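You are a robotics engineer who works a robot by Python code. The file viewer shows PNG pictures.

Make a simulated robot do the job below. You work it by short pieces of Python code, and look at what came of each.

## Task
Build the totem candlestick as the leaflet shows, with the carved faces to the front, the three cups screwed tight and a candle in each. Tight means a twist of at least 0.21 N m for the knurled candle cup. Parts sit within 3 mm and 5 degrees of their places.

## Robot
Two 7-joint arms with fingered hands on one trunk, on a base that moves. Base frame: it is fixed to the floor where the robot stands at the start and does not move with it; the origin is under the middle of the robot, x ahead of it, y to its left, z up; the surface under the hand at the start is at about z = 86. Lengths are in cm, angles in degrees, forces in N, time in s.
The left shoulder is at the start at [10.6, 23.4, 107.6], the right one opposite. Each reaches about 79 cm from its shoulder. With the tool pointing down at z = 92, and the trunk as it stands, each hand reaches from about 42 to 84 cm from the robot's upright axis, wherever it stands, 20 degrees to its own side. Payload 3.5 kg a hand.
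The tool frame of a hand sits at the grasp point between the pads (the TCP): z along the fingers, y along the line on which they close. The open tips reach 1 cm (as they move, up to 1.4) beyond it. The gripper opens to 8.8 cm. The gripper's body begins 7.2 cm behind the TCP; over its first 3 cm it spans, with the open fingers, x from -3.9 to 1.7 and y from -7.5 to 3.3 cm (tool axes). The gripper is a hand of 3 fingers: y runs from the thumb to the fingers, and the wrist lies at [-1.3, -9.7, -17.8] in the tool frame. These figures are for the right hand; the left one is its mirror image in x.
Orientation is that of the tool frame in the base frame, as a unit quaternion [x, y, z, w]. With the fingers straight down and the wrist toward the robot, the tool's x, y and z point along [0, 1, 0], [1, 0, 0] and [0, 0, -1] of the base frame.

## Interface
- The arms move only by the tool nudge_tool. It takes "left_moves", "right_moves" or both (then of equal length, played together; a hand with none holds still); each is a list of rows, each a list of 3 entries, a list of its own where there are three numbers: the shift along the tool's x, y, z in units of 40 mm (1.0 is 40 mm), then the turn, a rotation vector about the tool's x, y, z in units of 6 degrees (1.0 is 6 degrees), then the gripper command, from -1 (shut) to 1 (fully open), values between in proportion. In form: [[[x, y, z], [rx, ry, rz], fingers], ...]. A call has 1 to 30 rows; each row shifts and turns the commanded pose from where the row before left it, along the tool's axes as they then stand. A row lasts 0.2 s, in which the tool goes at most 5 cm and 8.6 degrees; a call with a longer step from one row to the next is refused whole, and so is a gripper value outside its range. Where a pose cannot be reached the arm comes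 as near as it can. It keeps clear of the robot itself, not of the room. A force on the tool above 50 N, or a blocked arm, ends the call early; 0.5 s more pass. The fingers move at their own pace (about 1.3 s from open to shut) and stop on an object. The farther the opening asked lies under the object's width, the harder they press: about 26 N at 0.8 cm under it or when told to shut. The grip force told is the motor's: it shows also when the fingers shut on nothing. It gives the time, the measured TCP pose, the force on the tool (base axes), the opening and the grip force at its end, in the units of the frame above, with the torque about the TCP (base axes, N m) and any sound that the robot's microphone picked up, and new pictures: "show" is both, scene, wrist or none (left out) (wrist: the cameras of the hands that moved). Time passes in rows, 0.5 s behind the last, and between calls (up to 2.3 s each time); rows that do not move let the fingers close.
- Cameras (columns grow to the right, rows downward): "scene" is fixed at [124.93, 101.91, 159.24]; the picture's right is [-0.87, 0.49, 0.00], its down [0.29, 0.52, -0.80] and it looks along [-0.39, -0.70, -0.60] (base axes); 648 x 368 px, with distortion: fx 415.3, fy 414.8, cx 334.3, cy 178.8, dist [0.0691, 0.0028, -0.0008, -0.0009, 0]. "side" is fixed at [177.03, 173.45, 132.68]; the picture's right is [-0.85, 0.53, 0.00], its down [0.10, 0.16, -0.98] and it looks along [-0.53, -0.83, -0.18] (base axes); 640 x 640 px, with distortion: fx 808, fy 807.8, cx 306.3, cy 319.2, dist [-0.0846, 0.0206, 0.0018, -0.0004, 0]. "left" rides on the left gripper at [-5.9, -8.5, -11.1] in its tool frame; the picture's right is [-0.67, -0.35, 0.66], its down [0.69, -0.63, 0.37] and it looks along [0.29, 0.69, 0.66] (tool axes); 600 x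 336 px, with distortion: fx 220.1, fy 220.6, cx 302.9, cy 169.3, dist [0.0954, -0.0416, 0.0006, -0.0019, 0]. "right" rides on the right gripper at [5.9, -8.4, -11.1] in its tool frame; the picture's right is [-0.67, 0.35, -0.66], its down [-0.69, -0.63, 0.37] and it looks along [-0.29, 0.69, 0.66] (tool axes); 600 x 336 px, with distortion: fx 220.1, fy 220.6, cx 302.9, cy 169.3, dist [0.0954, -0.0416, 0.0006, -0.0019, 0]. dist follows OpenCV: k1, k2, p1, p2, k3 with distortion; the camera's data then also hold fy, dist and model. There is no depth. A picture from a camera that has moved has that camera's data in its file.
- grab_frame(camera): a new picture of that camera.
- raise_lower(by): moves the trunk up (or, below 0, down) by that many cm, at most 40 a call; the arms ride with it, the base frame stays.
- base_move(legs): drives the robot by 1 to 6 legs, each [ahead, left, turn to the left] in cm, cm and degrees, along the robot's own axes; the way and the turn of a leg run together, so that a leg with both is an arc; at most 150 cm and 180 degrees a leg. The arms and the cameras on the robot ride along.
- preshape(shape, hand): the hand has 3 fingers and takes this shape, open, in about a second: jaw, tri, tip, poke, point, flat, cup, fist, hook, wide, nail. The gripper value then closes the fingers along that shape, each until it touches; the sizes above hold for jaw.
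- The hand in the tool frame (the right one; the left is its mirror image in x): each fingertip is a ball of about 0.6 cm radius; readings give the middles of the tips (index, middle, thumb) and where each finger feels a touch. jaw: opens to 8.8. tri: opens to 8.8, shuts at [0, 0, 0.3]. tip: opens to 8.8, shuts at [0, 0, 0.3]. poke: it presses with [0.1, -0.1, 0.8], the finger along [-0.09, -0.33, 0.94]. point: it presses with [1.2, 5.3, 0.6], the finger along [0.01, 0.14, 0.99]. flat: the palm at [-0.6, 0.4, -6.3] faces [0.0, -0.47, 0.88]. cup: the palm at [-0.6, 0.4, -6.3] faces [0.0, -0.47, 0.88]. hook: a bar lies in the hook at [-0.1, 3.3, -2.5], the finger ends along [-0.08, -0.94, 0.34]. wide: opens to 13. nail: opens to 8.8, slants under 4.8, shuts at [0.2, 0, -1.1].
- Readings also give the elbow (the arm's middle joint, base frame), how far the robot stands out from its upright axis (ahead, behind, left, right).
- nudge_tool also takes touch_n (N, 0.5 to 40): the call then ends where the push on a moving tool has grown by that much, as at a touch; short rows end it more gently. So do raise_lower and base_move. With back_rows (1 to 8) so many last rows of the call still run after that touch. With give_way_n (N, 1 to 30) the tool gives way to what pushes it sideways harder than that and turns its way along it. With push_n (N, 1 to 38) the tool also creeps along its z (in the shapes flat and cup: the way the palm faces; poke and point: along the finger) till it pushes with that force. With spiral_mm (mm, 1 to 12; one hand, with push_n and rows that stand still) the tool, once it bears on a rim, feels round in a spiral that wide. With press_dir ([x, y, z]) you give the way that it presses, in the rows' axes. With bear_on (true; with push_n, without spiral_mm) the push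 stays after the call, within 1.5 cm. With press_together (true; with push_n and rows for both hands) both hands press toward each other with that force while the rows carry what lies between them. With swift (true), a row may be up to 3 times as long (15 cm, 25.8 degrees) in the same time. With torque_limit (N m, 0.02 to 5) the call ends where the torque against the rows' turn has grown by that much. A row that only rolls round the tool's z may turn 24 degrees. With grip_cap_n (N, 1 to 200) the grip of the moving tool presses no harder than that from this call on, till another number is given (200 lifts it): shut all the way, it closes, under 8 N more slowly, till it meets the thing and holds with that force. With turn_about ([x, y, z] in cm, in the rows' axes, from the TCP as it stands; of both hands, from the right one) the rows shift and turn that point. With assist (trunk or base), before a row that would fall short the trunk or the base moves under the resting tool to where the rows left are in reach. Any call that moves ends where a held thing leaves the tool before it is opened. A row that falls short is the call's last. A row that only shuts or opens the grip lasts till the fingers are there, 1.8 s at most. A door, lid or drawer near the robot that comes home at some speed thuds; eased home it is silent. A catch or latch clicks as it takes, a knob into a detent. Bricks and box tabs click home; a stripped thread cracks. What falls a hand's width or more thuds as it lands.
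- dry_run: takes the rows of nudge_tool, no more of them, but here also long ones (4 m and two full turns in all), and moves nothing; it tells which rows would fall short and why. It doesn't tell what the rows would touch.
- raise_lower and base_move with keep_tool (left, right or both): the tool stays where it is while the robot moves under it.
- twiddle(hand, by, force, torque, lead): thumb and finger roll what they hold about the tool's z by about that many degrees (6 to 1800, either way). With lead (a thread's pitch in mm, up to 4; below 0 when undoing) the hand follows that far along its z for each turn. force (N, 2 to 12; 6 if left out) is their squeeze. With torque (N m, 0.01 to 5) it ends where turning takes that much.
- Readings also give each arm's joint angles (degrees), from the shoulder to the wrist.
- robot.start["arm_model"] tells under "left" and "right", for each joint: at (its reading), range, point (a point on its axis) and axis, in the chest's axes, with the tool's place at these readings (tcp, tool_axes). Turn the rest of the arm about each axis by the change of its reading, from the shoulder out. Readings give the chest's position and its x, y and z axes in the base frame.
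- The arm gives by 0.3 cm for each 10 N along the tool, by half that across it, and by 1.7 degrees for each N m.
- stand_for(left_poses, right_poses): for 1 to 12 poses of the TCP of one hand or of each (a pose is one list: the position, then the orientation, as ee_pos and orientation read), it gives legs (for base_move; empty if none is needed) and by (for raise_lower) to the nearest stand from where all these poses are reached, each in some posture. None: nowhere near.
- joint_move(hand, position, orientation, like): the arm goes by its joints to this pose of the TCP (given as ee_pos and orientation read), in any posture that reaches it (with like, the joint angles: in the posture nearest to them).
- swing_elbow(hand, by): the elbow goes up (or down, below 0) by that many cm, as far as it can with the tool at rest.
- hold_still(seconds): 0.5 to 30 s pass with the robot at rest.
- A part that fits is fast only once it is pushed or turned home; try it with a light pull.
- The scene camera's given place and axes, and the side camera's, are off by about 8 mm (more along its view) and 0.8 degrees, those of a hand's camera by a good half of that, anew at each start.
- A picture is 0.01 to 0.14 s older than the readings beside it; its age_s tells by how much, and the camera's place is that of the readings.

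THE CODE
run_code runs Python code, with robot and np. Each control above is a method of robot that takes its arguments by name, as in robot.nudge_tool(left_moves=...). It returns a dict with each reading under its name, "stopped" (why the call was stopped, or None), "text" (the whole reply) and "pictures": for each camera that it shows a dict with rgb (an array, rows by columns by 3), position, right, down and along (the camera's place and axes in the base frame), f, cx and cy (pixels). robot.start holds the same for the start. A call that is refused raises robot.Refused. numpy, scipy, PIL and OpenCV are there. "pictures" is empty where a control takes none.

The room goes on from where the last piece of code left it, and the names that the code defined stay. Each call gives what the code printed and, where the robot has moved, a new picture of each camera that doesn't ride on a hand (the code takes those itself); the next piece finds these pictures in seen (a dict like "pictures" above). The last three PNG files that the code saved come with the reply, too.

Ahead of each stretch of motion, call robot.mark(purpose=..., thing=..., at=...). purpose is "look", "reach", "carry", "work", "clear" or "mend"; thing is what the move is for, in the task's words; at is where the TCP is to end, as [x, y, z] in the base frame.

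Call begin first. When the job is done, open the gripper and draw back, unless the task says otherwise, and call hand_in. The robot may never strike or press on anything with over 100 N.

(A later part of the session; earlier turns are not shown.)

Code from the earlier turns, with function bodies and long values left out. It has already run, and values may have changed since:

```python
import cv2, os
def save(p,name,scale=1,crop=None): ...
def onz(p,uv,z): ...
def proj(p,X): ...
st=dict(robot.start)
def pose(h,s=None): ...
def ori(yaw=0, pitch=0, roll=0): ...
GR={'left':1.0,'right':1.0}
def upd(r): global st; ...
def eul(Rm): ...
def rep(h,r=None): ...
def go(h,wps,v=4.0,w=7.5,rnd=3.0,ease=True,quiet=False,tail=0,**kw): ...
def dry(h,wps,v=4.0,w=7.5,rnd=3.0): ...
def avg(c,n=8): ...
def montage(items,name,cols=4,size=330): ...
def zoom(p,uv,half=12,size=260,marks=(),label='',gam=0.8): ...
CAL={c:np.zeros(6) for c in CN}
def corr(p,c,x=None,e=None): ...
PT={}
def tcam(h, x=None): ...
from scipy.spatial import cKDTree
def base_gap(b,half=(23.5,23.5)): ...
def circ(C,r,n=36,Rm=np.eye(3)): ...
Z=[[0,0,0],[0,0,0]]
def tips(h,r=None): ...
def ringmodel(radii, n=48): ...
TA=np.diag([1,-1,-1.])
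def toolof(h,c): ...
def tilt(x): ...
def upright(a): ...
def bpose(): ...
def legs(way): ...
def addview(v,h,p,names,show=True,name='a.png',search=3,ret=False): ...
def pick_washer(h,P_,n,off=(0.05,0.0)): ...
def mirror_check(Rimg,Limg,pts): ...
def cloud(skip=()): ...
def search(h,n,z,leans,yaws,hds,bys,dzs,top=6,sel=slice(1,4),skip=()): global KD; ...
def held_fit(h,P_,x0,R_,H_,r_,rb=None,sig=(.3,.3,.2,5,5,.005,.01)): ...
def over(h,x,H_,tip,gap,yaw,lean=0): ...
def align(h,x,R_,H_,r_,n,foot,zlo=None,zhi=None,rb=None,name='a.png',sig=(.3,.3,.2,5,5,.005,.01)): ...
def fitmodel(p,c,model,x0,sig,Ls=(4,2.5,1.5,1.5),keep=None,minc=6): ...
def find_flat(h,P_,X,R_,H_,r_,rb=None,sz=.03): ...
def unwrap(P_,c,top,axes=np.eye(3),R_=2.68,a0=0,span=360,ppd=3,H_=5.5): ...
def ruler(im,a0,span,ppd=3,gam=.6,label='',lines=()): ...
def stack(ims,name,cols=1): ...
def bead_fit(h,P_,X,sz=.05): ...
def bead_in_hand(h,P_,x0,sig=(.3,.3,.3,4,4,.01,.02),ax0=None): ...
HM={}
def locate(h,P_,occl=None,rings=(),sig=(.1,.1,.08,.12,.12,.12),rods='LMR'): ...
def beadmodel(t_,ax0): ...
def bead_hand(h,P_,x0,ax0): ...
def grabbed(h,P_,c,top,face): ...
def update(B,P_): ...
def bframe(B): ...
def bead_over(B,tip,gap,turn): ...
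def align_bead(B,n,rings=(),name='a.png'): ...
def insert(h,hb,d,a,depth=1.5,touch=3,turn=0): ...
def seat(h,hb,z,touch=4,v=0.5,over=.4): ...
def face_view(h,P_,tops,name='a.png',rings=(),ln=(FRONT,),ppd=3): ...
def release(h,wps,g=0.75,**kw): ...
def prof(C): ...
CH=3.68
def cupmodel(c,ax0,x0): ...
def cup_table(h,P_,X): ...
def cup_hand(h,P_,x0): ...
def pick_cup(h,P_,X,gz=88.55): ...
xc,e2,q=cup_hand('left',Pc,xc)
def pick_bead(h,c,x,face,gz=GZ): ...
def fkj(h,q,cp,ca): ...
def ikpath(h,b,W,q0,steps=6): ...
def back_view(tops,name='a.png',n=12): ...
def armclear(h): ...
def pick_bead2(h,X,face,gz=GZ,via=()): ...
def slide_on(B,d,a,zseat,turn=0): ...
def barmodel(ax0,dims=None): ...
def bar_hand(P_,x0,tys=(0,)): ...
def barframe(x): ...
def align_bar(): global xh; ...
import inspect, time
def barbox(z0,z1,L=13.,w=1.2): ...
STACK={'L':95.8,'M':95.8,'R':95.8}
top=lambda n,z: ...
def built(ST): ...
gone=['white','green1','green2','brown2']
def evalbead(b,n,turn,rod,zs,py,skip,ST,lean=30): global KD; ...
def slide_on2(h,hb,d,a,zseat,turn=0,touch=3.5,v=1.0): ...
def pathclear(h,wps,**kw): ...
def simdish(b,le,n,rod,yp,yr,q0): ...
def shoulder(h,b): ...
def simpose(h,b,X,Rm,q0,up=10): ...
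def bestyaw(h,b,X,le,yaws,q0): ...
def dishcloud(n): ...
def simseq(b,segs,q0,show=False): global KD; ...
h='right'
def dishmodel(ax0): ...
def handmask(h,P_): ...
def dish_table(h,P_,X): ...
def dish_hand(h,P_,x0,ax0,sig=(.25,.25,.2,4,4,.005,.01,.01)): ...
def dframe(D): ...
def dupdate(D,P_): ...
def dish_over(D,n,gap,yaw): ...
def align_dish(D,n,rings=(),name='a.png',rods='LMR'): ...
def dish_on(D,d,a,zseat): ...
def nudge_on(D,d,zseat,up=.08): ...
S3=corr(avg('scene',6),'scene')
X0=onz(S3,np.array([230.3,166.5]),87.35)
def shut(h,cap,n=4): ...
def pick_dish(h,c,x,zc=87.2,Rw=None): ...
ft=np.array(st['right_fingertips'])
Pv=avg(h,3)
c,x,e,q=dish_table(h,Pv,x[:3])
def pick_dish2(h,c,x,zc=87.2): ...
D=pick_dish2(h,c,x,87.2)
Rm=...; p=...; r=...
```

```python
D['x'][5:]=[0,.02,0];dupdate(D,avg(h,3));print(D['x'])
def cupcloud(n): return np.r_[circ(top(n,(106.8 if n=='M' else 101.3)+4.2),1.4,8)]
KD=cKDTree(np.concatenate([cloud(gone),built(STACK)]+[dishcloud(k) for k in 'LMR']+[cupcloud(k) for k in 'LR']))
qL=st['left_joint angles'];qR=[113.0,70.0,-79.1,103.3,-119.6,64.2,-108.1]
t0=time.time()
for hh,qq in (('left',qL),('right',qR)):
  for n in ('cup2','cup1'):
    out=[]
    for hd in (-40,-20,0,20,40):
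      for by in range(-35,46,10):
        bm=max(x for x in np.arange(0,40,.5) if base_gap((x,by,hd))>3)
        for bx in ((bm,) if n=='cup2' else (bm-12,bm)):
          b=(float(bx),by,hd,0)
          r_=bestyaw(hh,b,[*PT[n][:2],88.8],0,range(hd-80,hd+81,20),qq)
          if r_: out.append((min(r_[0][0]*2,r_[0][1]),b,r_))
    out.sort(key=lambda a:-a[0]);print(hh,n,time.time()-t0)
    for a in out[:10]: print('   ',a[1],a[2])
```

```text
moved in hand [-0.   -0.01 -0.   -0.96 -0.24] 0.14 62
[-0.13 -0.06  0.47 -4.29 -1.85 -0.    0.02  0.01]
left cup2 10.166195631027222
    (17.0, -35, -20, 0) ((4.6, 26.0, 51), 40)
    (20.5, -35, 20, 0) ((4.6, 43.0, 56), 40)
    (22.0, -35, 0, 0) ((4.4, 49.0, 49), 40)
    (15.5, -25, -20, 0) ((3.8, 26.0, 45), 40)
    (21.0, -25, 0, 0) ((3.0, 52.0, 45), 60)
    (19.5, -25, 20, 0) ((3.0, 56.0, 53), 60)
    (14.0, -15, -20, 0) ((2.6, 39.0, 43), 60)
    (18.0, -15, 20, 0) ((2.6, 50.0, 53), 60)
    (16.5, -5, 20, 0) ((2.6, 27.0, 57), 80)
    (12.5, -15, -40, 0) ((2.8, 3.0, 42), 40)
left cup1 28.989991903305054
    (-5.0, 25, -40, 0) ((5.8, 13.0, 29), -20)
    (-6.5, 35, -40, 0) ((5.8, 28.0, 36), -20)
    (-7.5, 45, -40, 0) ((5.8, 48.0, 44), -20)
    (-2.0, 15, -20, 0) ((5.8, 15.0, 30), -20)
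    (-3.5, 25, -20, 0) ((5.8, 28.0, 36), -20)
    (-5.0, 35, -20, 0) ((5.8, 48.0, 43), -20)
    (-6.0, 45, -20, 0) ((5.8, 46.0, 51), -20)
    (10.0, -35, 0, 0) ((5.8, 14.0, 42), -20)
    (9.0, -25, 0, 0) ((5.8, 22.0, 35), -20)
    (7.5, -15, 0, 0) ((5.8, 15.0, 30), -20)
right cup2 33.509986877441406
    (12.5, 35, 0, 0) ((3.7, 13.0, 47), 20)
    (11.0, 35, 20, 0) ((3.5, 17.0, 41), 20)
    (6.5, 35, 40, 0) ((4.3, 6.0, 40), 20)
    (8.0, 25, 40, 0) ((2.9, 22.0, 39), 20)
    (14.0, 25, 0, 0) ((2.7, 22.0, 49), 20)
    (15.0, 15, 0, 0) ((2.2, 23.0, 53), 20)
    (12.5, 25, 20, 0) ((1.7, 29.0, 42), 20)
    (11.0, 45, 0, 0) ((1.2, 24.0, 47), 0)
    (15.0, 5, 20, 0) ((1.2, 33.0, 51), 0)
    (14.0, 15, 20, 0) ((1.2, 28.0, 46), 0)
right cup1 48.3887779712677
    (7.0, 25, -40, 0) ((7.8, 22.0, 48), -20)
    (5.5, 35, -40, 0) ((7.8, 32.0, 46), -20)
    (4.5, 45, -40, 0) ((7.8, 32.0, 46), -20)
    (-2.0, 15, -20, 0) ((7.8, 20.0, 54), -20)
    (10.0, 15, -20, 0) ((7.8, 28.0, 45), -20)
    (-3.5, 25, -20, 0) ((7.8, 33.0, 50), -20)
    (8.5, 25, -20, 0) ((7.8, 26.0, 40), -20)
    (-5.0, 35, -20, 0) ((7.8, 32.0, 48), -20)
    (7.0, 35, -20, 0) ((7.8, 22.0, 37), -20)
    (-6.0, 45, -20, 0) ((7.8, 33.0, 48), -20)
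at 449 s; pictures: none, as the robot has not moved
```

```python
KD=cKDTree(np.concatenate([cloud(gone),built(STACK)]+[dishcloud(k) for k in 'LM']))
b=(*bpose(),0);h='right';p,Rm=pose(h)
for yaw in (0,15,30,45):
    tp,Rn=dish_over(D,'R',0.7,yaw)
    W=[(np.array([98,-5,tp[2]+2]),Rm),(np.array([83,-14,tp[2]+2.5]),Rn),(tp+[0,0,1.8],Rn),(tp,Rn),(tp-[0,0,2.4],Rn)]
    print(yaw,eul(Rn));rr=dry(h,W,v=3,rnd=[8,4,1.5,0])
    o=ikpath(h,b,W,st['right_joint angles']);print(*o[-1])
pathclear(h,W,v=3,rnd=[8,4,1.5,0])
```

```text
0 [-0.   -0.49 10.76]
17 every row is in reach
right fingertips at the last pose, as now bent (base frame): [[76.5, -12.6, 101.8], [76.2, -14.0, 101.5], [68.8, -13.1, 101.9]]
0.0 12.6 [ 74. -44. 117.] [ 101.  137.  -72.  140. -142.  124. -107.]
15 [15.   -0.49 10.76]
17 every row is in reach
right fingertips at the last pose, as now bent (base frame): [[76.2, -11.6, 101.8], [76.2, -13.0, 101.5], [68.9, -14.1, 101.9]]
0.0 13.6 [ 74. -47. 114.] [ 112.  142.  -79.  141. -139.  114. -119.]
30 [30.   -0.49 10.76]
17 every row is in reach
right fingertips at the last pose, as now bent (base frame): [[75.6, -10.7, 101.8], [76.1, -12.0, 101.5], [69.2, -15.0, 101.8]]
1.0 14.1 [ 74. -48. 112.] [ 119.  145.  -85.  140. -133.  105. -134.]
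45 [45.   -0.49 10.76]
17 every row is in reach
right fingertips at the last pose, as now bent (base frame): [[74.9, -10.0, 101.8], [75.6, -11.2, 101.6], [69.8, -15.8, 101.9]]
2.9 13.8 [ 74. -47. 111.] [ 123.  145.  -87.  137. -124.   96. -149.]
hand clearance [(14.6, 0), (14.3, 0), (14.1, 4), (13.6, 4), (13.1, 4), (12.4, 4), (11.8, 4), (11.2, 4), (11.0, 4), (11.4, 4), (12.2, 4), (10.8, 6), (8.4, 6), (5.8, 6), (3.7, 6), (3.6, 6), (2.9, 6)]
at 449 s; pictures: scene, side
```

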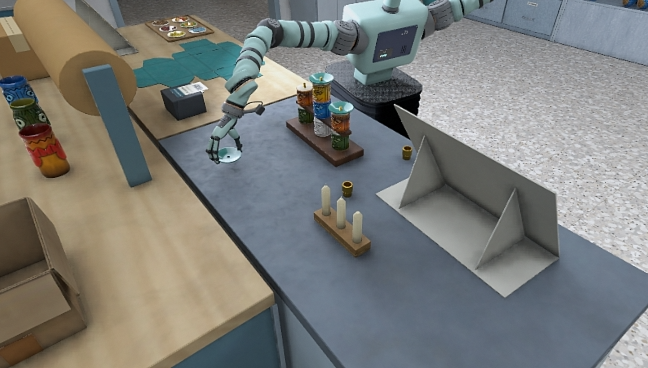

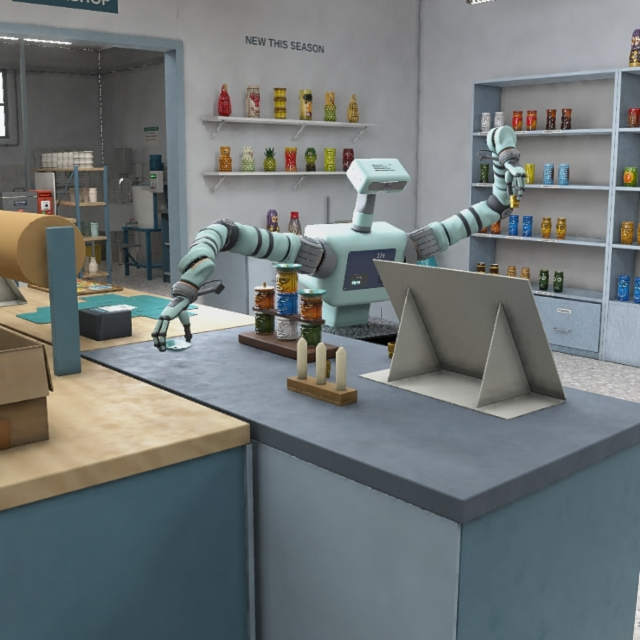

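```python
tp,Rn=dish_over(D,'R',0.7,8)
W=[(np.array([98,-5,tp[2]+2]),Rm),(np.array([83,-14,tp[2]+2.5]),Rn),(tp+[0,0,1.8],Rn),(tp,Rn)]
r=go(h,W,v=3,rnd=[8,4,1.5],tail=1);print(tp,st['right_joint angles'])
d,a,Pa=align_dish(D,'R',rings=[(top('L',102.7),3.7),(top('M',108.2),3.7)],rods='R')
```

```text
right pos [ 72.5  -13.12 104.43] ypr [ 7.77 -0.31 11.  ] F [0.1, -0.5, -0.5] T [0.0, 0.01, -0.02] w 6.15 gf 10.5 elb [73.15, -46.12, 117.14] | stop: None
[ 72.61 -13.1  104.49] [100.5, 139.4, -65.9, 138.0, -135.7, 118.8, -113.8]
moved in hand [-0.1   0.08 -0.   -3.16 -2.28] 0.14 57
locate [-0.06  0.01  0.1  -0.09 -0.01  0.05] q 0.11 27 / 37
offset [-0.09  0.09 -0.56] by map [-0.03  0.09 -0.67] axis [-0.04  0.06  1.  ]
at 453 s; pictures: scene, side, a.png
```

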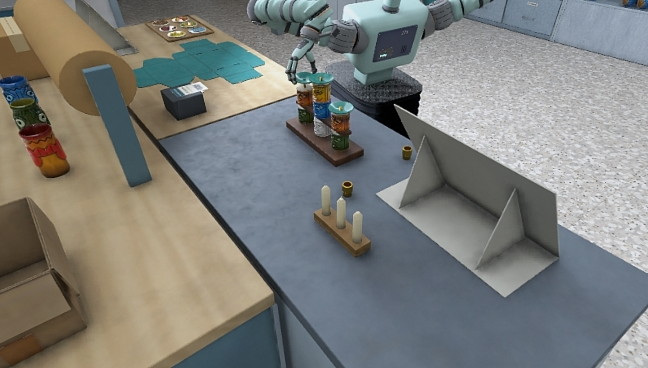

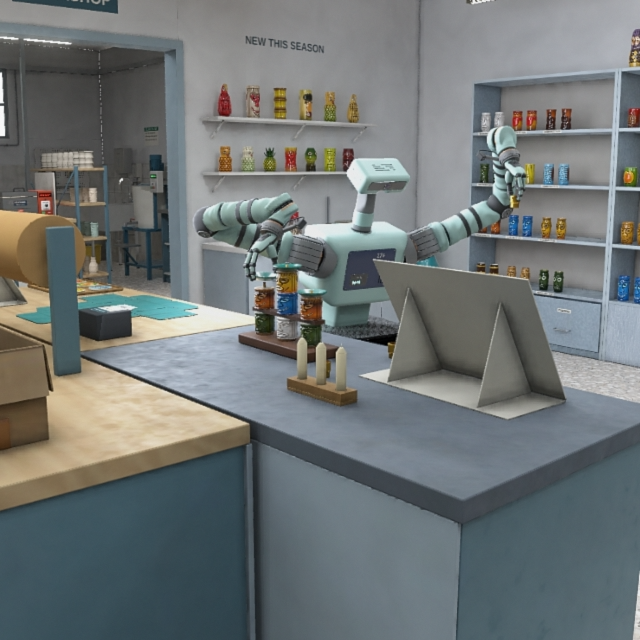

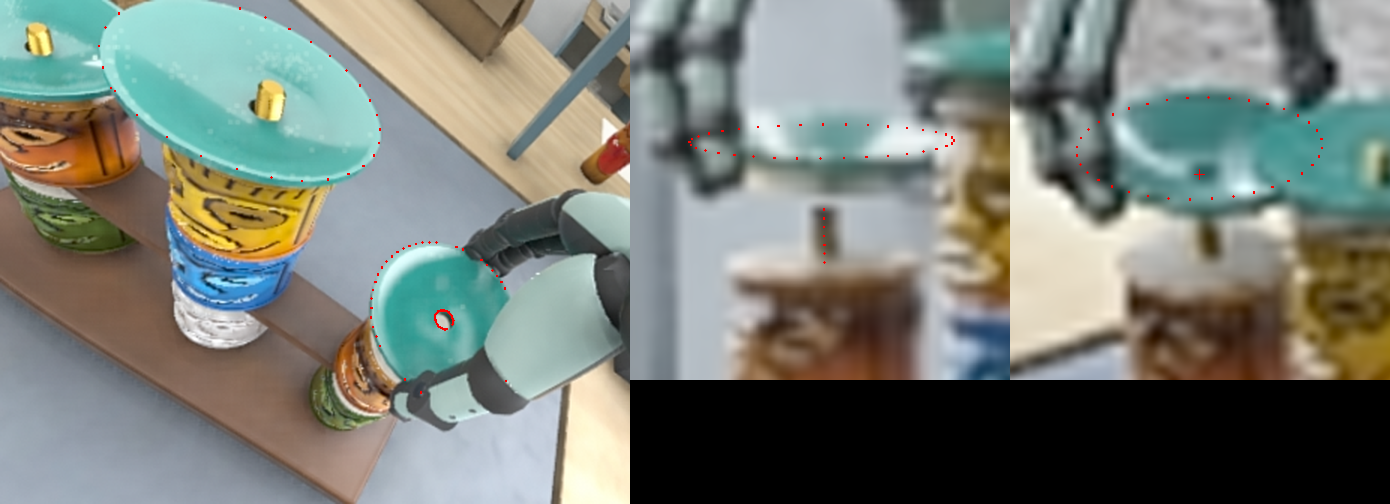

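```python
ok=nudge_on(D,[-.06,.08],101.35,up=-.3);print(ok)
d,a,Pa=align_dish(D,'R',rings=[(top('L',102.7),3.7),(top('M',108.2),3.7)],rods='R')
```

```text
right pos [ 72.49 -12.99 102.3 ] ypr [ 7.87 -0.45 11.18] F [-1.1, -0.4, -0.3] T [0.02, 0.01, 0.02] w 6.17 gf 10.0 elb [73.72, -46.08, 116.64] | stop: stopped in row 11 (right hand): the force on the tool changed by as much as was asked; the commanded pose now lies on the row's line, as far along as the tool got
bottom [ 72.54 -13.14 101.3 ]
True
moved in hand [-0.16  0.24  0.24 -1.02 -0.6 ] 0.26 49
locate [-0.05  0.07  0.05 -0.23  0.01  0.06] q 0.24 17 / 25
offset [-0.31  0.13  1.78] by map [-0.26  0.06  1.73] axis [-0.04  0.07  1.  ]
at 456 s; pictures: scene, side, a.png
```

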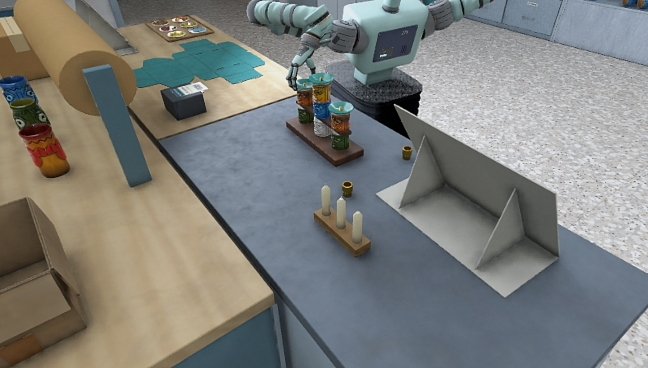

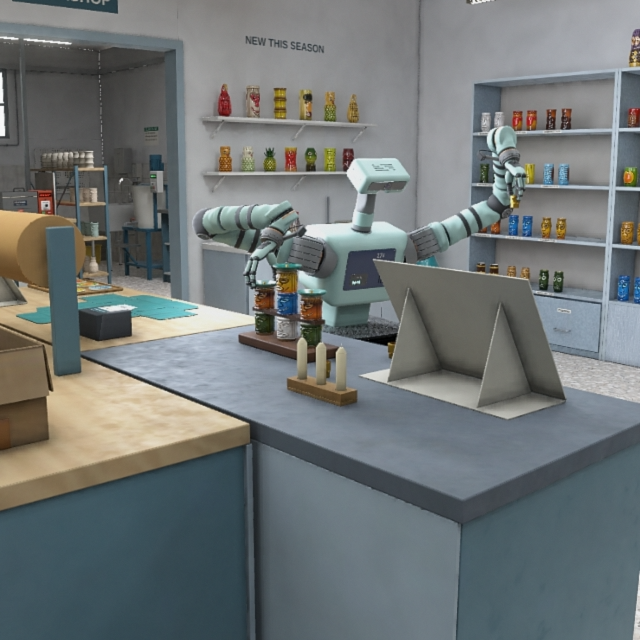

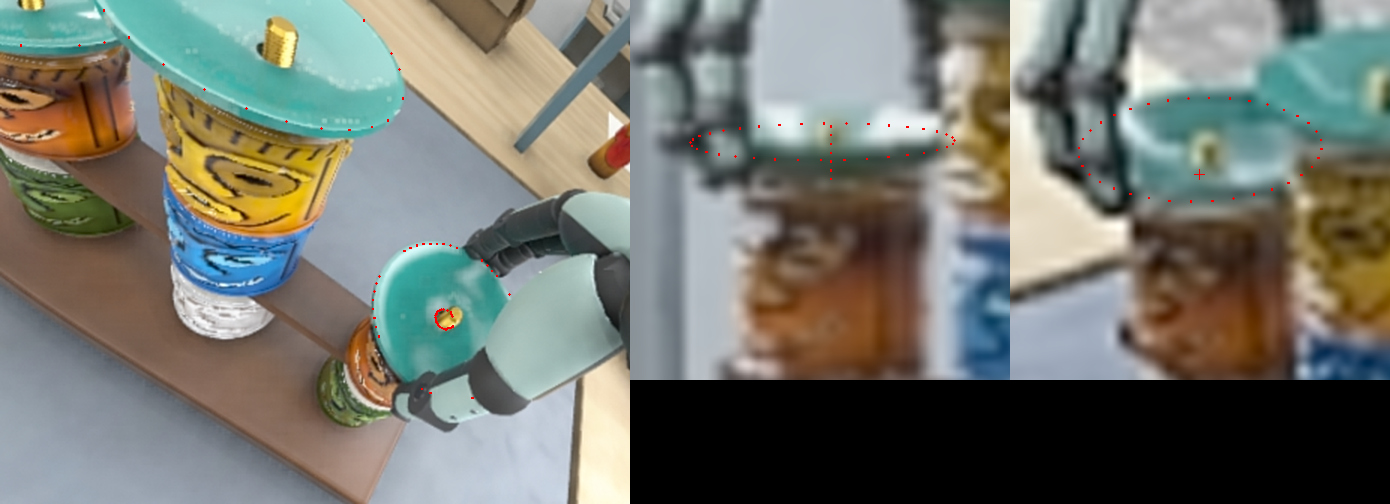

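```python
KD=cKDTree(np.concatenate([cloud(gone),built(STACK)]+[dishcloud(k) for k in 'LMR']+[cupcloud(k) for k in 'LR']))
for b in [(21,-33,0,0),(19,-33,-8,0),(17,-33,-15,0),(16,-30,0,0),(21,-38,-5,0),(19,-28,-5,0)]:
    print(b,round(base_gap(b),1))
    print('   cup2',[(y,simpose('left',b,np.array([*PT['cup2'][:2],88.8]),ori(y),qL)) for y in (20,30,40,50,60)])
    print('   cup1',[(y,simpose('left',b,np.array([*PT['cup1'][:2],88.8]),ori(y),qL)) for y in (-40,-20,0,20,40)])
    for n in 'LMR': print('   ',n,[(y,(simpose('left',b,PT['t'+n]+[0,0,2.5],ori(y),qL,up=4) or (0,0))[1]) for y in (-60,-40,-20,0,20,40,60)])
```

```text
(21, -33, 0, 0) 4.1
   cup2 [(20, (1.3, 49.0, 49)), (30, (2.7, 50.0, 49)), (40, (4.1, 51.0, 48)), (50, (3.8, 53.0, 48)), (60, (3.0, 55.0, 49))]
   cup1 [(-40, (5.4, 3.0, 39)), (-20, None), (0, None), (20, None), (40, None)]
    L [(-60, 2.0), (-40, 14.0), (-20, 27.0), (0, 32.0), (20, 28.0), (40, 28.0), (60, 22.0)]
    M [(-60, 8.0), (-40, 20.0), (-20, 30.0), (0, 32.0), (20, 30.0), (40, 23.0), (60, 11.0)]
    R [(-60, 24.0), (-40, 33.0), (-20, 27.0), (0, 25.0), (20, 25.0), (40, 19.0), (60, 2.0)]
(19, -33, -8, 0) 3.6
   cup2 [(20, (1.6, 38.0, 50)), (30, (3.1, 38.0, 49)), (40, (4.5, 40.0, 49)), (50, (3.8, 42.0, 49)), (60, (3.0, 44.0, 49))]
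   cup1 [(-40, None), (-20, None), (0, None), (20, None), (40, None)]
    L [(-60, 0), (-40, 8.0), (-20, 23.0), (0, 24.0), (20, 27.0), (40, 27.0), (60, 21.0)]
    M [(-60, 4.0), (-40, 16.0), (-20, 27.0), (0, 31.0), (20, 29.0), (40, 18.0), (60, 6.0)]
    R [(-60, 20.0), (-40, 31.0), (-20, 25.0), (0, 22.0), (20, 23.0), (40, 17.0), (60, 2.0)]
(17, -33, -15, 0) 3.8
   cup2 [(20, (1.8, 31.0, 51)), (30, (3.4, 31.0, 50)), (40, (4.6, 32.0, 50)), (50, (3.8, 34.0, 49)), (60, (3.0, 36.0, 50))]
   cup1 [(-40, None), (-20, None), (0, None), (20, None), (40, None)]
    L [(-60, 0), (-40, 6.0), (-20, 16.0), (0, 15.0), (20, 18.0), (40, 23.0), (60, 24.0)]
    M [(-60, 0), (-40, 13.0), (-20, 25.0), (0, 30.0), (20, 29.0), (40, 14.0), (60, 3.0)]
    R [(-60, 16.0), (-40, 29.0), (-20, 25.0), (0, 22.0), (20, 22.0), (40, 17.0), (60, 0)]
(16, -30, 0, 0) 8.7
   cup2 [(20, (1.1, 61.0, 51)), (30, (2.5, 61.0, 51)), (40, (3.8, 63.0, 51)), (50, (3.8, 64.0, 51)), (60, (3.0, 62.0, 52))]
   cup1 [(-40, (5.4, 5.0, 38)), (-20, (5.8, 9.0, 35)), (0, (5.3, 6.0, 32)), (20, (5.1, 7.0, 29)), (40, (5.0, 7.0, 27))]
    L [(-60, 10.0), (-40, 23.0), (-20, 35.0), (0, 39.0), (20, 36.0), (40, 37.0), (60, 24.0)]
    M [(-60, 15.0), (-40, 27.0), (-20, 36.0), (0, 41.0), (20, 38.0), (40, 26.0), (60, 15.0)]
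    R [(-60, 29.0), (-40, 41.0), (-20, 39.0), (0, 37.0), (20, 38.0), (40, 24.0), (60, 6.0)]
(21, -38, -5, 0) 3.2
   cup2 [(20, (1.9, 42.0, 52)), (30, (3.4, 42.0, 51)), (40, (4.6, 43.0, 51)), (50, (3.8, 45.0, 51)), (60, (2.9, 47.0, 51))]
   cup1 [(-40, None), (-20, None), (0, None), (20, None), (40, None)]
    L [(-60, 0), (-40, 4.0), (-20, 19.0), (0, 23.0), (20, 25.0), (40, 30.0), (60, 29.0)]
    M [(-60, 0), (-40, 12.0), (-20, 24.0), (0, 33.0), (20, 30.0), (40, 22.0), (60, 8.0)]
    R [(-60, 15.0), (-40, 28.0), (-20, 25.0), (0, 21.0), (20, 21.0), (40, 23.0), (60, 2.0)]
(19, -28, -5, 0) 3.8
   cup2 [(20, (0.8, 42.0, 47)), (30, (2.1, 44.0, 46)), (40, (3.4, 45.0, 46)), (50, (3.8, 48.0, 46)), (60, (3.0, 50.0, 47))]
   cup1 [(-40, None), (-20, None), (0, None), (20, None), (40, None)]
    L [(-60, 4.0), (-40, 16.0), (-20, 30.0), (0, 28.0), (20, 25.0), (40, 25.0), (60, 14.0)]
    M [(-60, 11.0), (-40, 23.0), (-20, 31.0), (0, 30.0), (20, 29.0), (40, 20.0), (60, 5.0)]
    R [(-60, 27.0), (-40, 32.0), (-20, 27.0), (0, 26.0), (20, 27.0), (40, 14.0), (60, 2.0)]
at 456 s; pictures: none, as the robot has not moved
```

```python
b=(13,-32,3,0)
print('   cup2',[(y,simpose('left',b,np.array([*PT['cup2'][:2],88.8]),ori(y),qL)) for y in (30,40,50)])
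print('   cup1',[(y,simpose('left',b,np.array([*PT['cup1'][:2],88.8]),ori(y),qL)) for y in (-40,-20,0,20,40)])
for n in 'LMR': print('   ',n,[(y,(simpose('left',b,PT['t'+n]+[0,0,2.5],ori(y),qL,up=4) or (0,0))[1]) for y in (-60,-40,-20,0,20,40,60)])
h='right';p,Rm=pose(h)
W=[(p+[0,0,6],Rm,1),(p+[0,-4,13],Rm,1)];rr=dry(h,W,v=3.5);assert 'every row is in reach' in rr['text']
robot.mark(purpose='clear',thing='dish',at=W[-1][0].tolist())
r=release(h,W,g=1.0,v=3.5)
Pu=avg(h,3);save(Pu,'b.png',1.5)
L=legs([(15,-42,65),(13,-32,3)])
```

```text
cup2 [(30, (3.2, 45.0, 55)), (40, (4.6, 46.0, 55)), (50, (3.8, 44.0, 55))]
   cup1 [(-40, (5.4, 2.0, 42)), (-20, (5.8, 18.0, 38)), (0, (5.3, 17.0, 35)), (20, (5.1, 17.0, 33)), (40, (5.0, 17.0, 31))]
    L [(-60, 14.0), (-40, 27.0), (-20, 39.0), (0, 49.0), (20, 47.0), (40, 42.0), (60, 29.0)]
    M [(-60, 18.0), (-40, 30.0), (-20, 40.0), (0, 46.0), (20, 41.0), (40, 30.0), (60, 22.0)]
    R [(-60, 31.0), (-40, 42.0), (-20, 49.0), (0, 47.0), (20, 44.0), (40, 34.0), (60, 15.0)]
5 every row is in reach
right fingertips at the last pose, as now bent (base frame): [[76.2, -15.9, 115.1], [76.0, -17.3, 114.8], [68.7, -17.6, 115.1]]
right pos [ 72.55 -16.91 115.3 ] ypr [ 8.01 -0.28 11.17] F [-0.4, -0.6, 0.1] T [-0.01, -0.01, 0.02] w 8.8 gf 0.0 elb [70.95, -47.91, 119.88] | stop: None
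[  0.99   9.02 -25.1 ] gap 3.3
[  4.13   9.88 -62.  ] gap 5.3
at 459 s; pictures: scene, side, b.png
```

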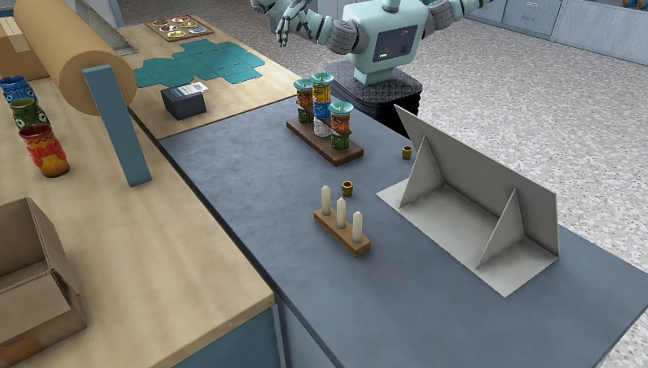

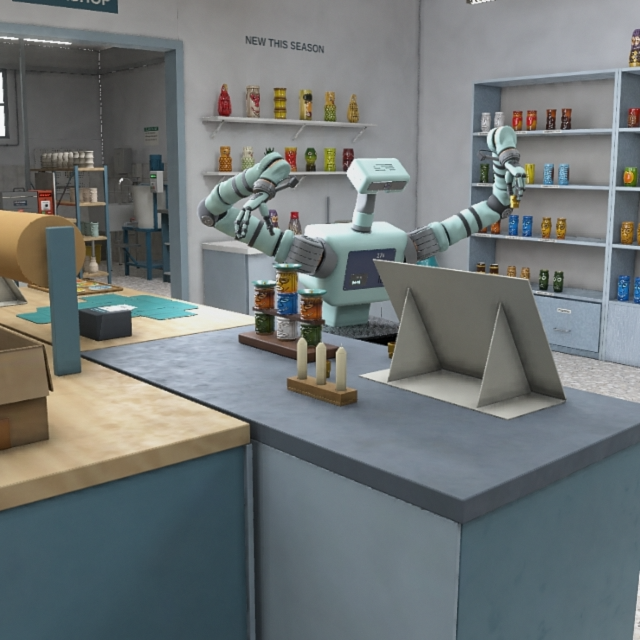

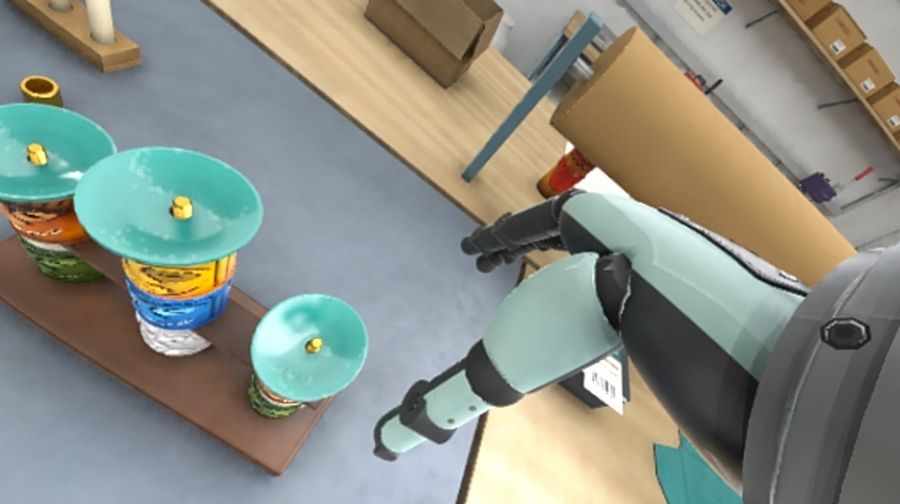

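```python
robot.mark(purpose='carry',thing='candle cup',at=[*PT['tL'][:2],105.6])
r=upd(robot.base_move(legs=L));print(bpose(),r['stopped'],base_gap(bpose()))
h='left';rep('left');rep('right')
Pv=avg(h,3);save(Pv,'b.png',1.5);print(xc,CH,TA)
xc2,e,q=cup_hand(h,Pv,xc);print(xc2,q,len(e))
montage([zoom(Pv,proj(tcam(h),xc2[:3]+[0,0,1.5])[0],45,600,[e],gam=.8)],'a.png',1,600)
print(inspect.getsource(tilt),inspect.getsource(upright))
```

```text
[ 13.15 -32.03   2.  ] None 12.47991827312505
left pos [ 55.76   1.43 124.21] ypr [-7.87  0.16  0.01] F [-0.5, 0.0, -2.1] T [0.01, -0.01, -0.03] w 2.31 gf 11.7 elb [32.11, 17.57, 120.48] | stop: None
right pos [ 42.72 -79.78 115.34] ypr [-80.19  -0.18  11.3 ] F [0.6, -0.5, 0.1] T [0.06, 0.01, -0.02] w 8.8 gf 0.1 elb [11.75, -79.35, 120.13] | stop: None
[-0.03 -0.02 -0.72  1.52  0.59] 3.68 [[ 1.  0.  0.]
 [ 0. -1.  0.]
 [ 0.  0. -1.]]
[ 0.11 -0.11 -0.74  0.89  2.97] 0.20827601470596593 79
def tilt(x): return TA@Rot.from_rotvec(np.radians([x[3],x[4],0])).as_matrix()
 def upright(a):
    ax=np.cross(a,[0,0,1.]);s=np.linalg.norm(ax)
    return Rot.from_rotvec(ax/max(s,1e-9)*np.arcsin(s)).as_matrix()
at 463 s; pictures: scene, side, b.png, a.png
```

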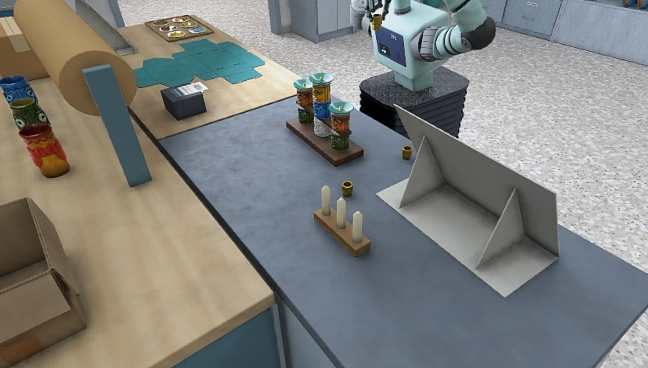

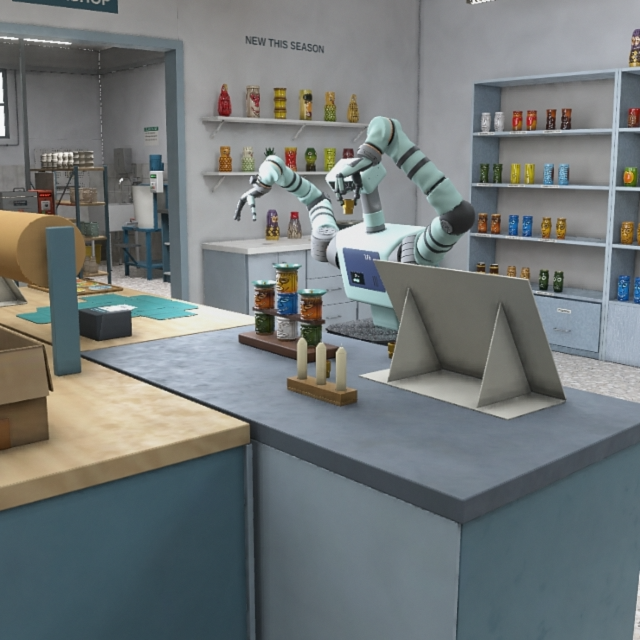

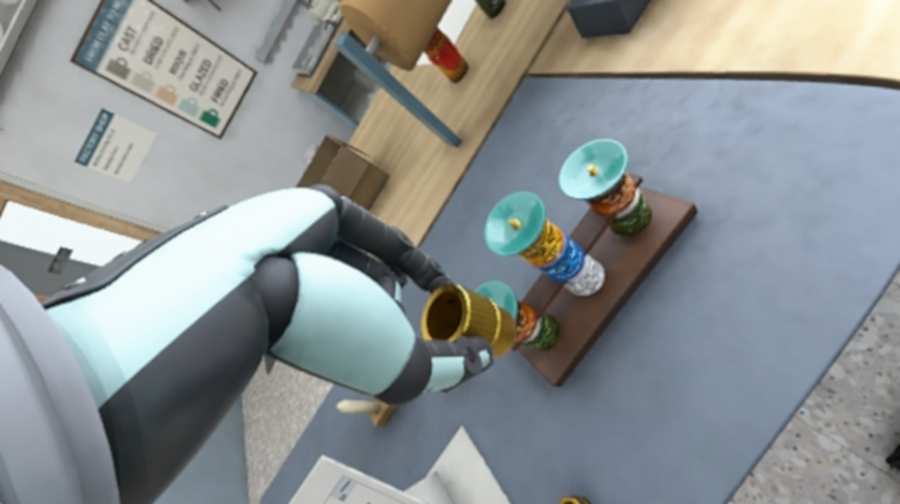

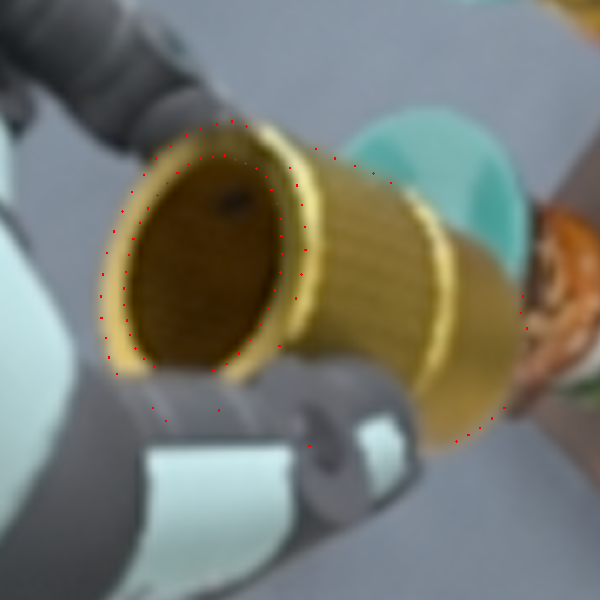

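```python
def cup_bottom(x): return x[:3]-CH*tilt(x)[:,2]
print(cup_bottom(xc),cup_bottom(xc2))
STACK={'L':101.8,'M':107.3,'R':101.8}
def align_cup(h,x0,n,name='a.png',rings=None):
    P_=avg(h,4);x,e2,q=cup_hand(h,P_,x0);hb=cup_bottom(x);pt,Rt=toolof(h,corr(P_,h));W=pt+Rt@hb;a=Rt@tilt(x)[:,2]
    rings=rings or [(top(k,STACK[k]+.87),3.7) for k in 'LMR']
    c,tf,e,xx=locate(h,P_,np.r_[circ(W,1.3),circ(W+CH*a,1.5)],rings,rods='');tip=PT['t'+n];d=tf(tip)-W
    print('in hand',x,round(q,2),len(e2),'bottom',hb);print('offset',d,'by map',tip-W,'axis',a)
    D3=corr(avg('side',10),'side');S3=corr(avg('scene',10),'scene');Wm=tip-d
    def sil(c_):
        r_=np.cross(Wm-c_['position'],[0,0,1.]);r_/=np.linalg.norm(r_)
        return proj(c_,np.array([Wm+a*z+r_*s*rad for s in (1,-1) for z,rad in [(0,1.15),(.6,1.15),(1.4,1.4),(2.1,1.4),(2.9,1.4),(CH,1.4)]]))
    montage([zoom(P_,proj(c,W+.5*a)[0],62,460,[e,e2,proj(c,tf(tip))],gam=.75),zoom(D3,proj(D3,Wm+a)[0],15,460,[sil(D3),proj(D3,tip)]),zoom(S3,proj(S3,Wm+a)[0],13,460,[sil(S3),proj(S3,circ(Wm+CH*a,1.05,16)),proj(S3,tip)])],name,3,460)
    return x,d,a,P_
xm=(xc+xc2)/2;Rn=ori(25);tp=PT['tL']+[0,0,.8]-Rn@cup_bottom(xm)
W=[(tp+[-1,0,6],Rn),(tp+[0,0,2],Rn),(tp,Rn)]
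rr=dry(h,W,v=3.5,rnd=[4,1.5]);assert 'every row is in reach' in rr['text']
r=go(h,W,v=3.5,rnd=[4,1.5],tail=1);print(tp,st['left_joint angles'],st["left joints allow a turn about the tool's z of"])
x,d,a,Pa=align_cup(h,xm,'L')
```

```text
[-0.07 -0.12  2.96] [-0.08 -0.17  2.94]
9 every row is in reach
left fingertips at the last pose, as now bent (base frame): [[72.1, 7.6, 106.0], [70.1, 7.6, 111.2], [69.0, 6.2, 106.1]]
left pos [ 70.48   6.95 106.48] ypr [25.07 -0.16  0.04] F [-0.5, -0.5, -0.7] T [0.0, -0.02, 0.01] w 2.31 gf 11.9 elb [37.31, 17.27, 114.8] | stop: None
[ 70.59   6.97 106.55] [96.0, 85.6, -55.2, 96.4, 107.9, -107.1, 89.6] [100.0, -90.0]
locate [-0.11 -0.03 -0.03 -0.01  0.02  0.01] q 0.63 4 / 37
in hand [ 0.13 -0.06 -0.68  0.79  2.27] 0.2 79 bottom [-0.01 -0.11  3.  ]
offset [ 0.16 -0.04 -0.61] by map [ 0.27 -0.01 -0.58] axis [-0.    0.04  1.  ]
at 467 s; pictures: scene, side, a.png
```

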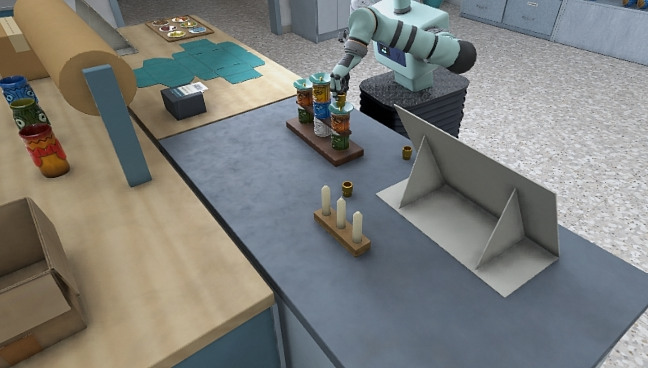

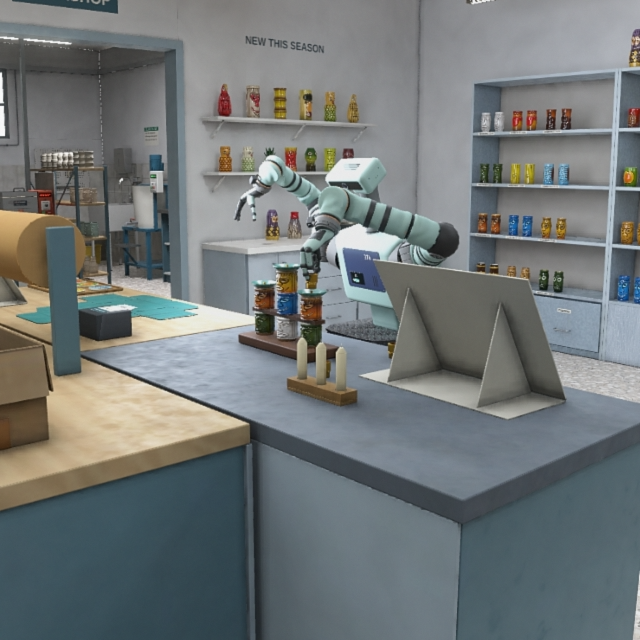

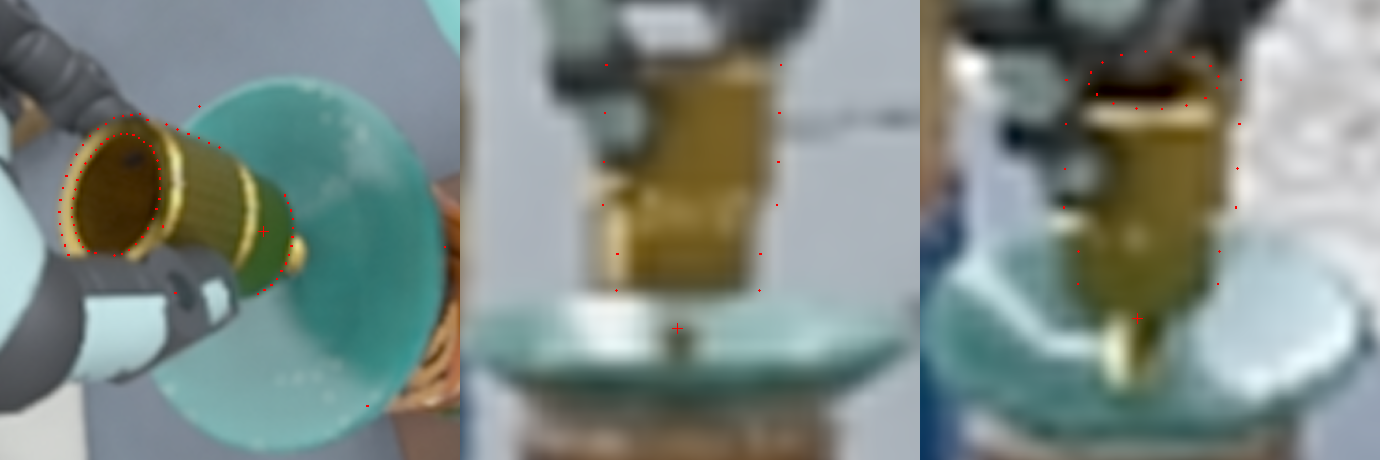

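```python
def rimfit(h,P_,C,occl,sz=.15):
    c=corr(P_,h);mk=HM[h].copy()*0
    poly=np.array([[0,100],[225,118],[300,175],[312,215],[338,228],[336,250],[290,272],[200,336],[0,336]],np.int32)
    if h=='right': poly[:,0]=599-poly[:,0]
    cv2.fillPoly(mk,[poly],255)
    hull=cv2.convexHull(np.round(proj(c,occl)).astype(np.int32));m2=np.zeros_like(mk);cv2.fillPoly(m2,[hull],255);mk|=cv2.dilate(m2,np.ones((7,7),np.uint8))
    def keep(P,uv):
        ui=np.clip(uv,0,[599,335]).astype(int);return (mk[ui[:,1],ui[:,0]]==0)&(uv[:,1]<330)
    x,e,q=fitmodel(P_,c,ringmodel([(3.7,0)],90),[*C,0,0,0],[.3,.3,sz,.3,.3,.01],Ls=(6,4,2.5,1.5),keep=keep,minc=8)
    return c,x,e,q
hb=cup_bottom(x);pt,Rt=toolof(h,corr(Pa,h));Wb=pt+Rt@hb
c,xr,e,q=rimfit(h,Pa,top('L',102.67),np.r_[circ(Wb,1.3),circ(Wb+[0,0,CH],1.5)]);print(xr,q,len(e),Wb,xr[:3]-Wb)
montage([zoom(Pa,proj(c,Wb)[0],62,700,[e,proj(c,circ(xr[:3]-[0,0,.87],.45,24)),proj(c,circ(xr[:3]+[0,0,.13],.31,16))],gam=.75)],'a.png',1,700)
```

```text
[ 70.16   7.02 102.35   0.22   0.04  -0.01] 0.3944012122427718 38 [ 70.22   6.86 103.38] [-0.06  0.16 -1.03]
at 467 s; pictures: a.png
```

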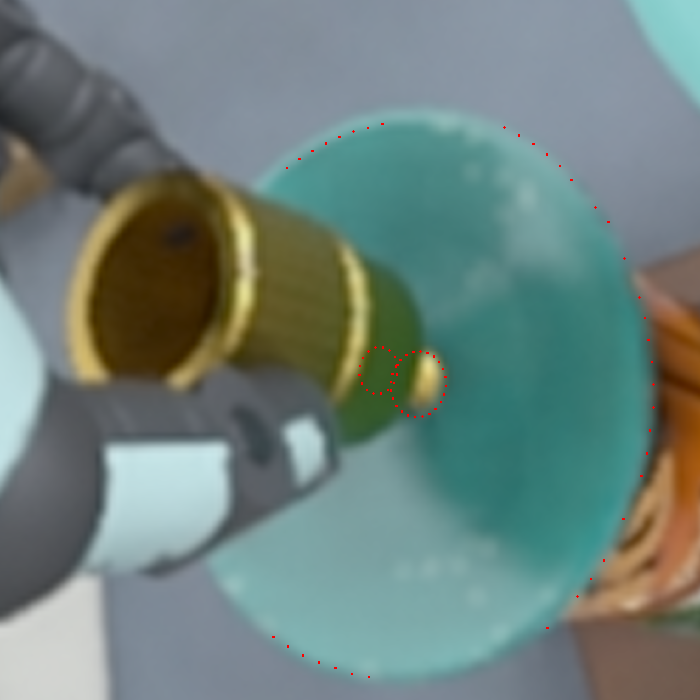

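```python
def tealimg(P_):
    a=np.asarray(P_['rgb'],np.float32);t=np.clip((a[...,1]-a[...,0]-8)*5,0,200);q=dict(P_);q['rgb']=np.repeat(t[...,None],3,2);return q
def rimfit(h,P_,C,occl,sz=.15,th_=.2):
    c=corr(P_,h);mk=HM[h].copy()*0
    poly=np.array([[0,100],[225,118],[300,175],[312,215],[338,228],[336,250],[290,272],[200,336],[0,336]],np.int32)
    if h=='right': poly[:,0]=599-poly[:,0]
    cv2.fillPoly(mk,[poly],255)
    hull=cv2.convexHull(np.round(proj(c,occl)).astype(np.int32));m2=np.zeros_like(mk);cv2.fillPoly(m2,[hull],255);mk|=cv2.dilate(m2,np.ones((7,7),np.uint8))
    def keep(P,uv):
        ui=np.clip(uv,0,[599,335]).astype(int);return (mk[ui[:,1],ui[:,0]]==0)&(uv[:,1]<330)&(uv[:,1]>5)&(uv[:,0]>5)&(uv[:,0]<594)
    th=np.linspace(0,2*np.pi,90,endpoint=False);U=np.stack([np.cos(th),np.sin(th),0*th],1);V=np.stack([-np.sin(th),np.cos(th),0*th],1)
    near=((c['position']-(C+3.7*U))*U).sum(1)>0
    def m(x): return x[:3]+U*(3.7+x[3])-np.outer(near*th_,[0,0,1.]),V
    x,e,q=fitmodel(tealimg(P_),c,m,[*C,0],[.3,.3,sz,.02],Ls=(6,4,2.5,1.5),keep=keep,minc=15)
    return c,x,e,q
for th_ in (0,.15,.3):
    c,xr,e,q=rimfit(h,Pa,top('L',102.67),np.r_[circ(Wb,1.3),circ(Wb+[0,0,CH],1.5)],th_=th_);print(th_,xr,q,len(e),xr[:3]-Wb)
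c,xr,e,q=rimfit(h,Pa,top('L',102.67),np.r_[circ(Wb,1.3),circ(Wb+[0,0,CH],1.5)],th_=.15)
montage([zoom(Pa,proj(c,Wb)[0],62,680,[e,proj(c,circ(xr[:3]-[0,0,.87],.45,24)),proj(c,circ(xr[:3]+[0,0,.13],.31,16))],gam=.75),zoom(tealimg(Pa),proj(c,Wb)[0],62,680,[e])],'a.png',2,680)
print(CAL['left'],CAL['right'])
```

```text
0 [ 70.12   6.93 102.66   0.  ] 0.282132271541809 55 [-0.1   0.08 -0.72]
0.15 [ 70.14   6.98 102.66  -0.  ] 0.14299537091411904 58 [-0.08  0.12 -0.72]
0.3 [ 70.16   7.03 102.65  -0.  ] 0.1373961446115066 60 [-0.06  0.17 -0.73]
[ 0.3   0.01  0.49 -0.47  0.15  0.5 ] [-0.3   0.04 -0.23  0.05  0.96 -0.3 ]
at 467 s; pictures: a.png
```

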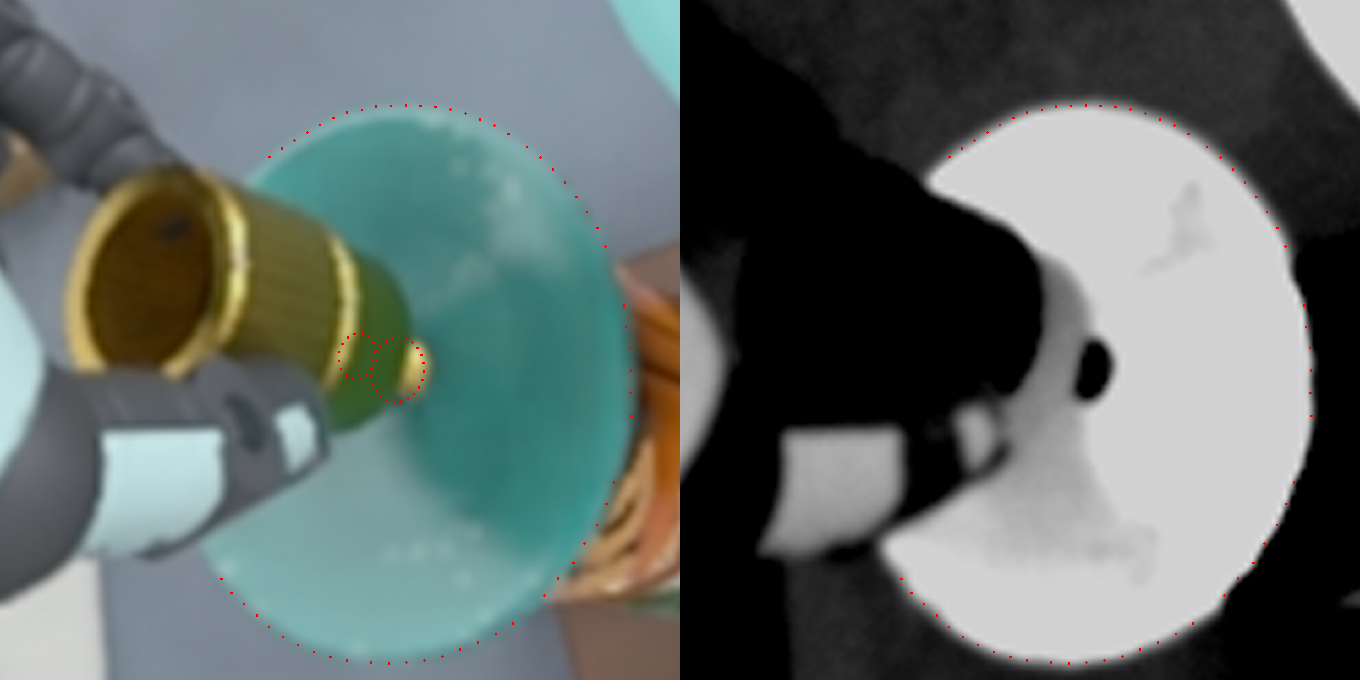

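```python
def align_cup(h,x0,n,name='a.png',C=None):
    P_=avg(h,4);x,e2,q=cup_hand(h,P_,x0);hb=cup_bottom(x);pt,Rt=toolof(h,corr(P_,h));W=pt+Rt@hb;a=Rt@tilt(x)[:,2]
    tip=PT['t'+n];C=top(n,tip[2]-.13)+(OFF[h] if C is None else C)
    c,xr,e,q2=rimfit(h,P_,C,np.r_[circ(W,1.3),circ(W+CH*a,1.5)],th_=.15);d=xr[:3]+[0,0,.13]-W
    print('in hand',x,round(q,2),len(e2),'bottom',hb);print('dish',xr,round(q2,2),len(e),'offset',d,'axis',a)
    D3=corr(avg('side',10),'side');S3=corr(avg('scene',10),'scene');Wm=tip-d
    def sil(c_):
        r_=np.cross(Wm-c_['position'],[0,0,1.]);r_/=np.linalg.norm(r_)
        return proj(c_,np.array([Wm+a*z+r_*s*rad for s in (1,-1) for z,rad in [(0,1.15),(.6,1.15),(1.4,1.4),(2.1,1.4),(2.9,1.4),(CH,1.4)]]))
    montage([zoom(P_,proj(c,W+.5*a)[0],62,460,[e,e2],gam=.75),zoom(D3,proj(D3,Wm+a)[0],15,460,[sil(D3),proj(D3,tip)]),zoom(S3,proj(S3,Wm+a)[0],13,460,[sil(S3),proj(S3,circ(Wm+CH*a,1.05,16)),proj(S3,tip)])],name,3,460)
    return x,d,a,P_
OFF={'left':np.array([-.35,.14,0]),'right':np.zeros(3)}
p,Rm=pose(h);dx=np.array([-.06,.1,0])
r=go(h,[(p+dx+[0,0,-.25],Rm),(p+dx+[0,0,-1.3],Rm)],v=0.2,rnd=0,touch_n=2);print(pose(h)[0]-p)
x,d,a,Pa=align_cup(h,x,'L')
```

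```text
left pos [ 70.64   7.14 105.89] ypr [25.07 -0.25 -0.03] F [0.3, -0.8, 0.0] T [-0.05, 0.05, 0.0] w 2.31 gf 12.0 elb [37.15, 17.61, 114.53] | stop: stopped in row 6 (left hand): the force on the tool changed by as much as was asked; the commanded pose now lies on the row's line, as far along as the tool got
[ 0.16  0.19 -0.59]
in hand [ 0.12 -0.07 -0.72  1.44  2.41] 0.17 80 bottom [-0.03 -0.16  2.96]
dish [ 70.29   7.   102.75   0.  ] 0.16 58 offset [-0.05 -0.11 -0.07] axis [0.01 0.05 1.  ]
at 468 s; pictures: scene, side, a.png
```

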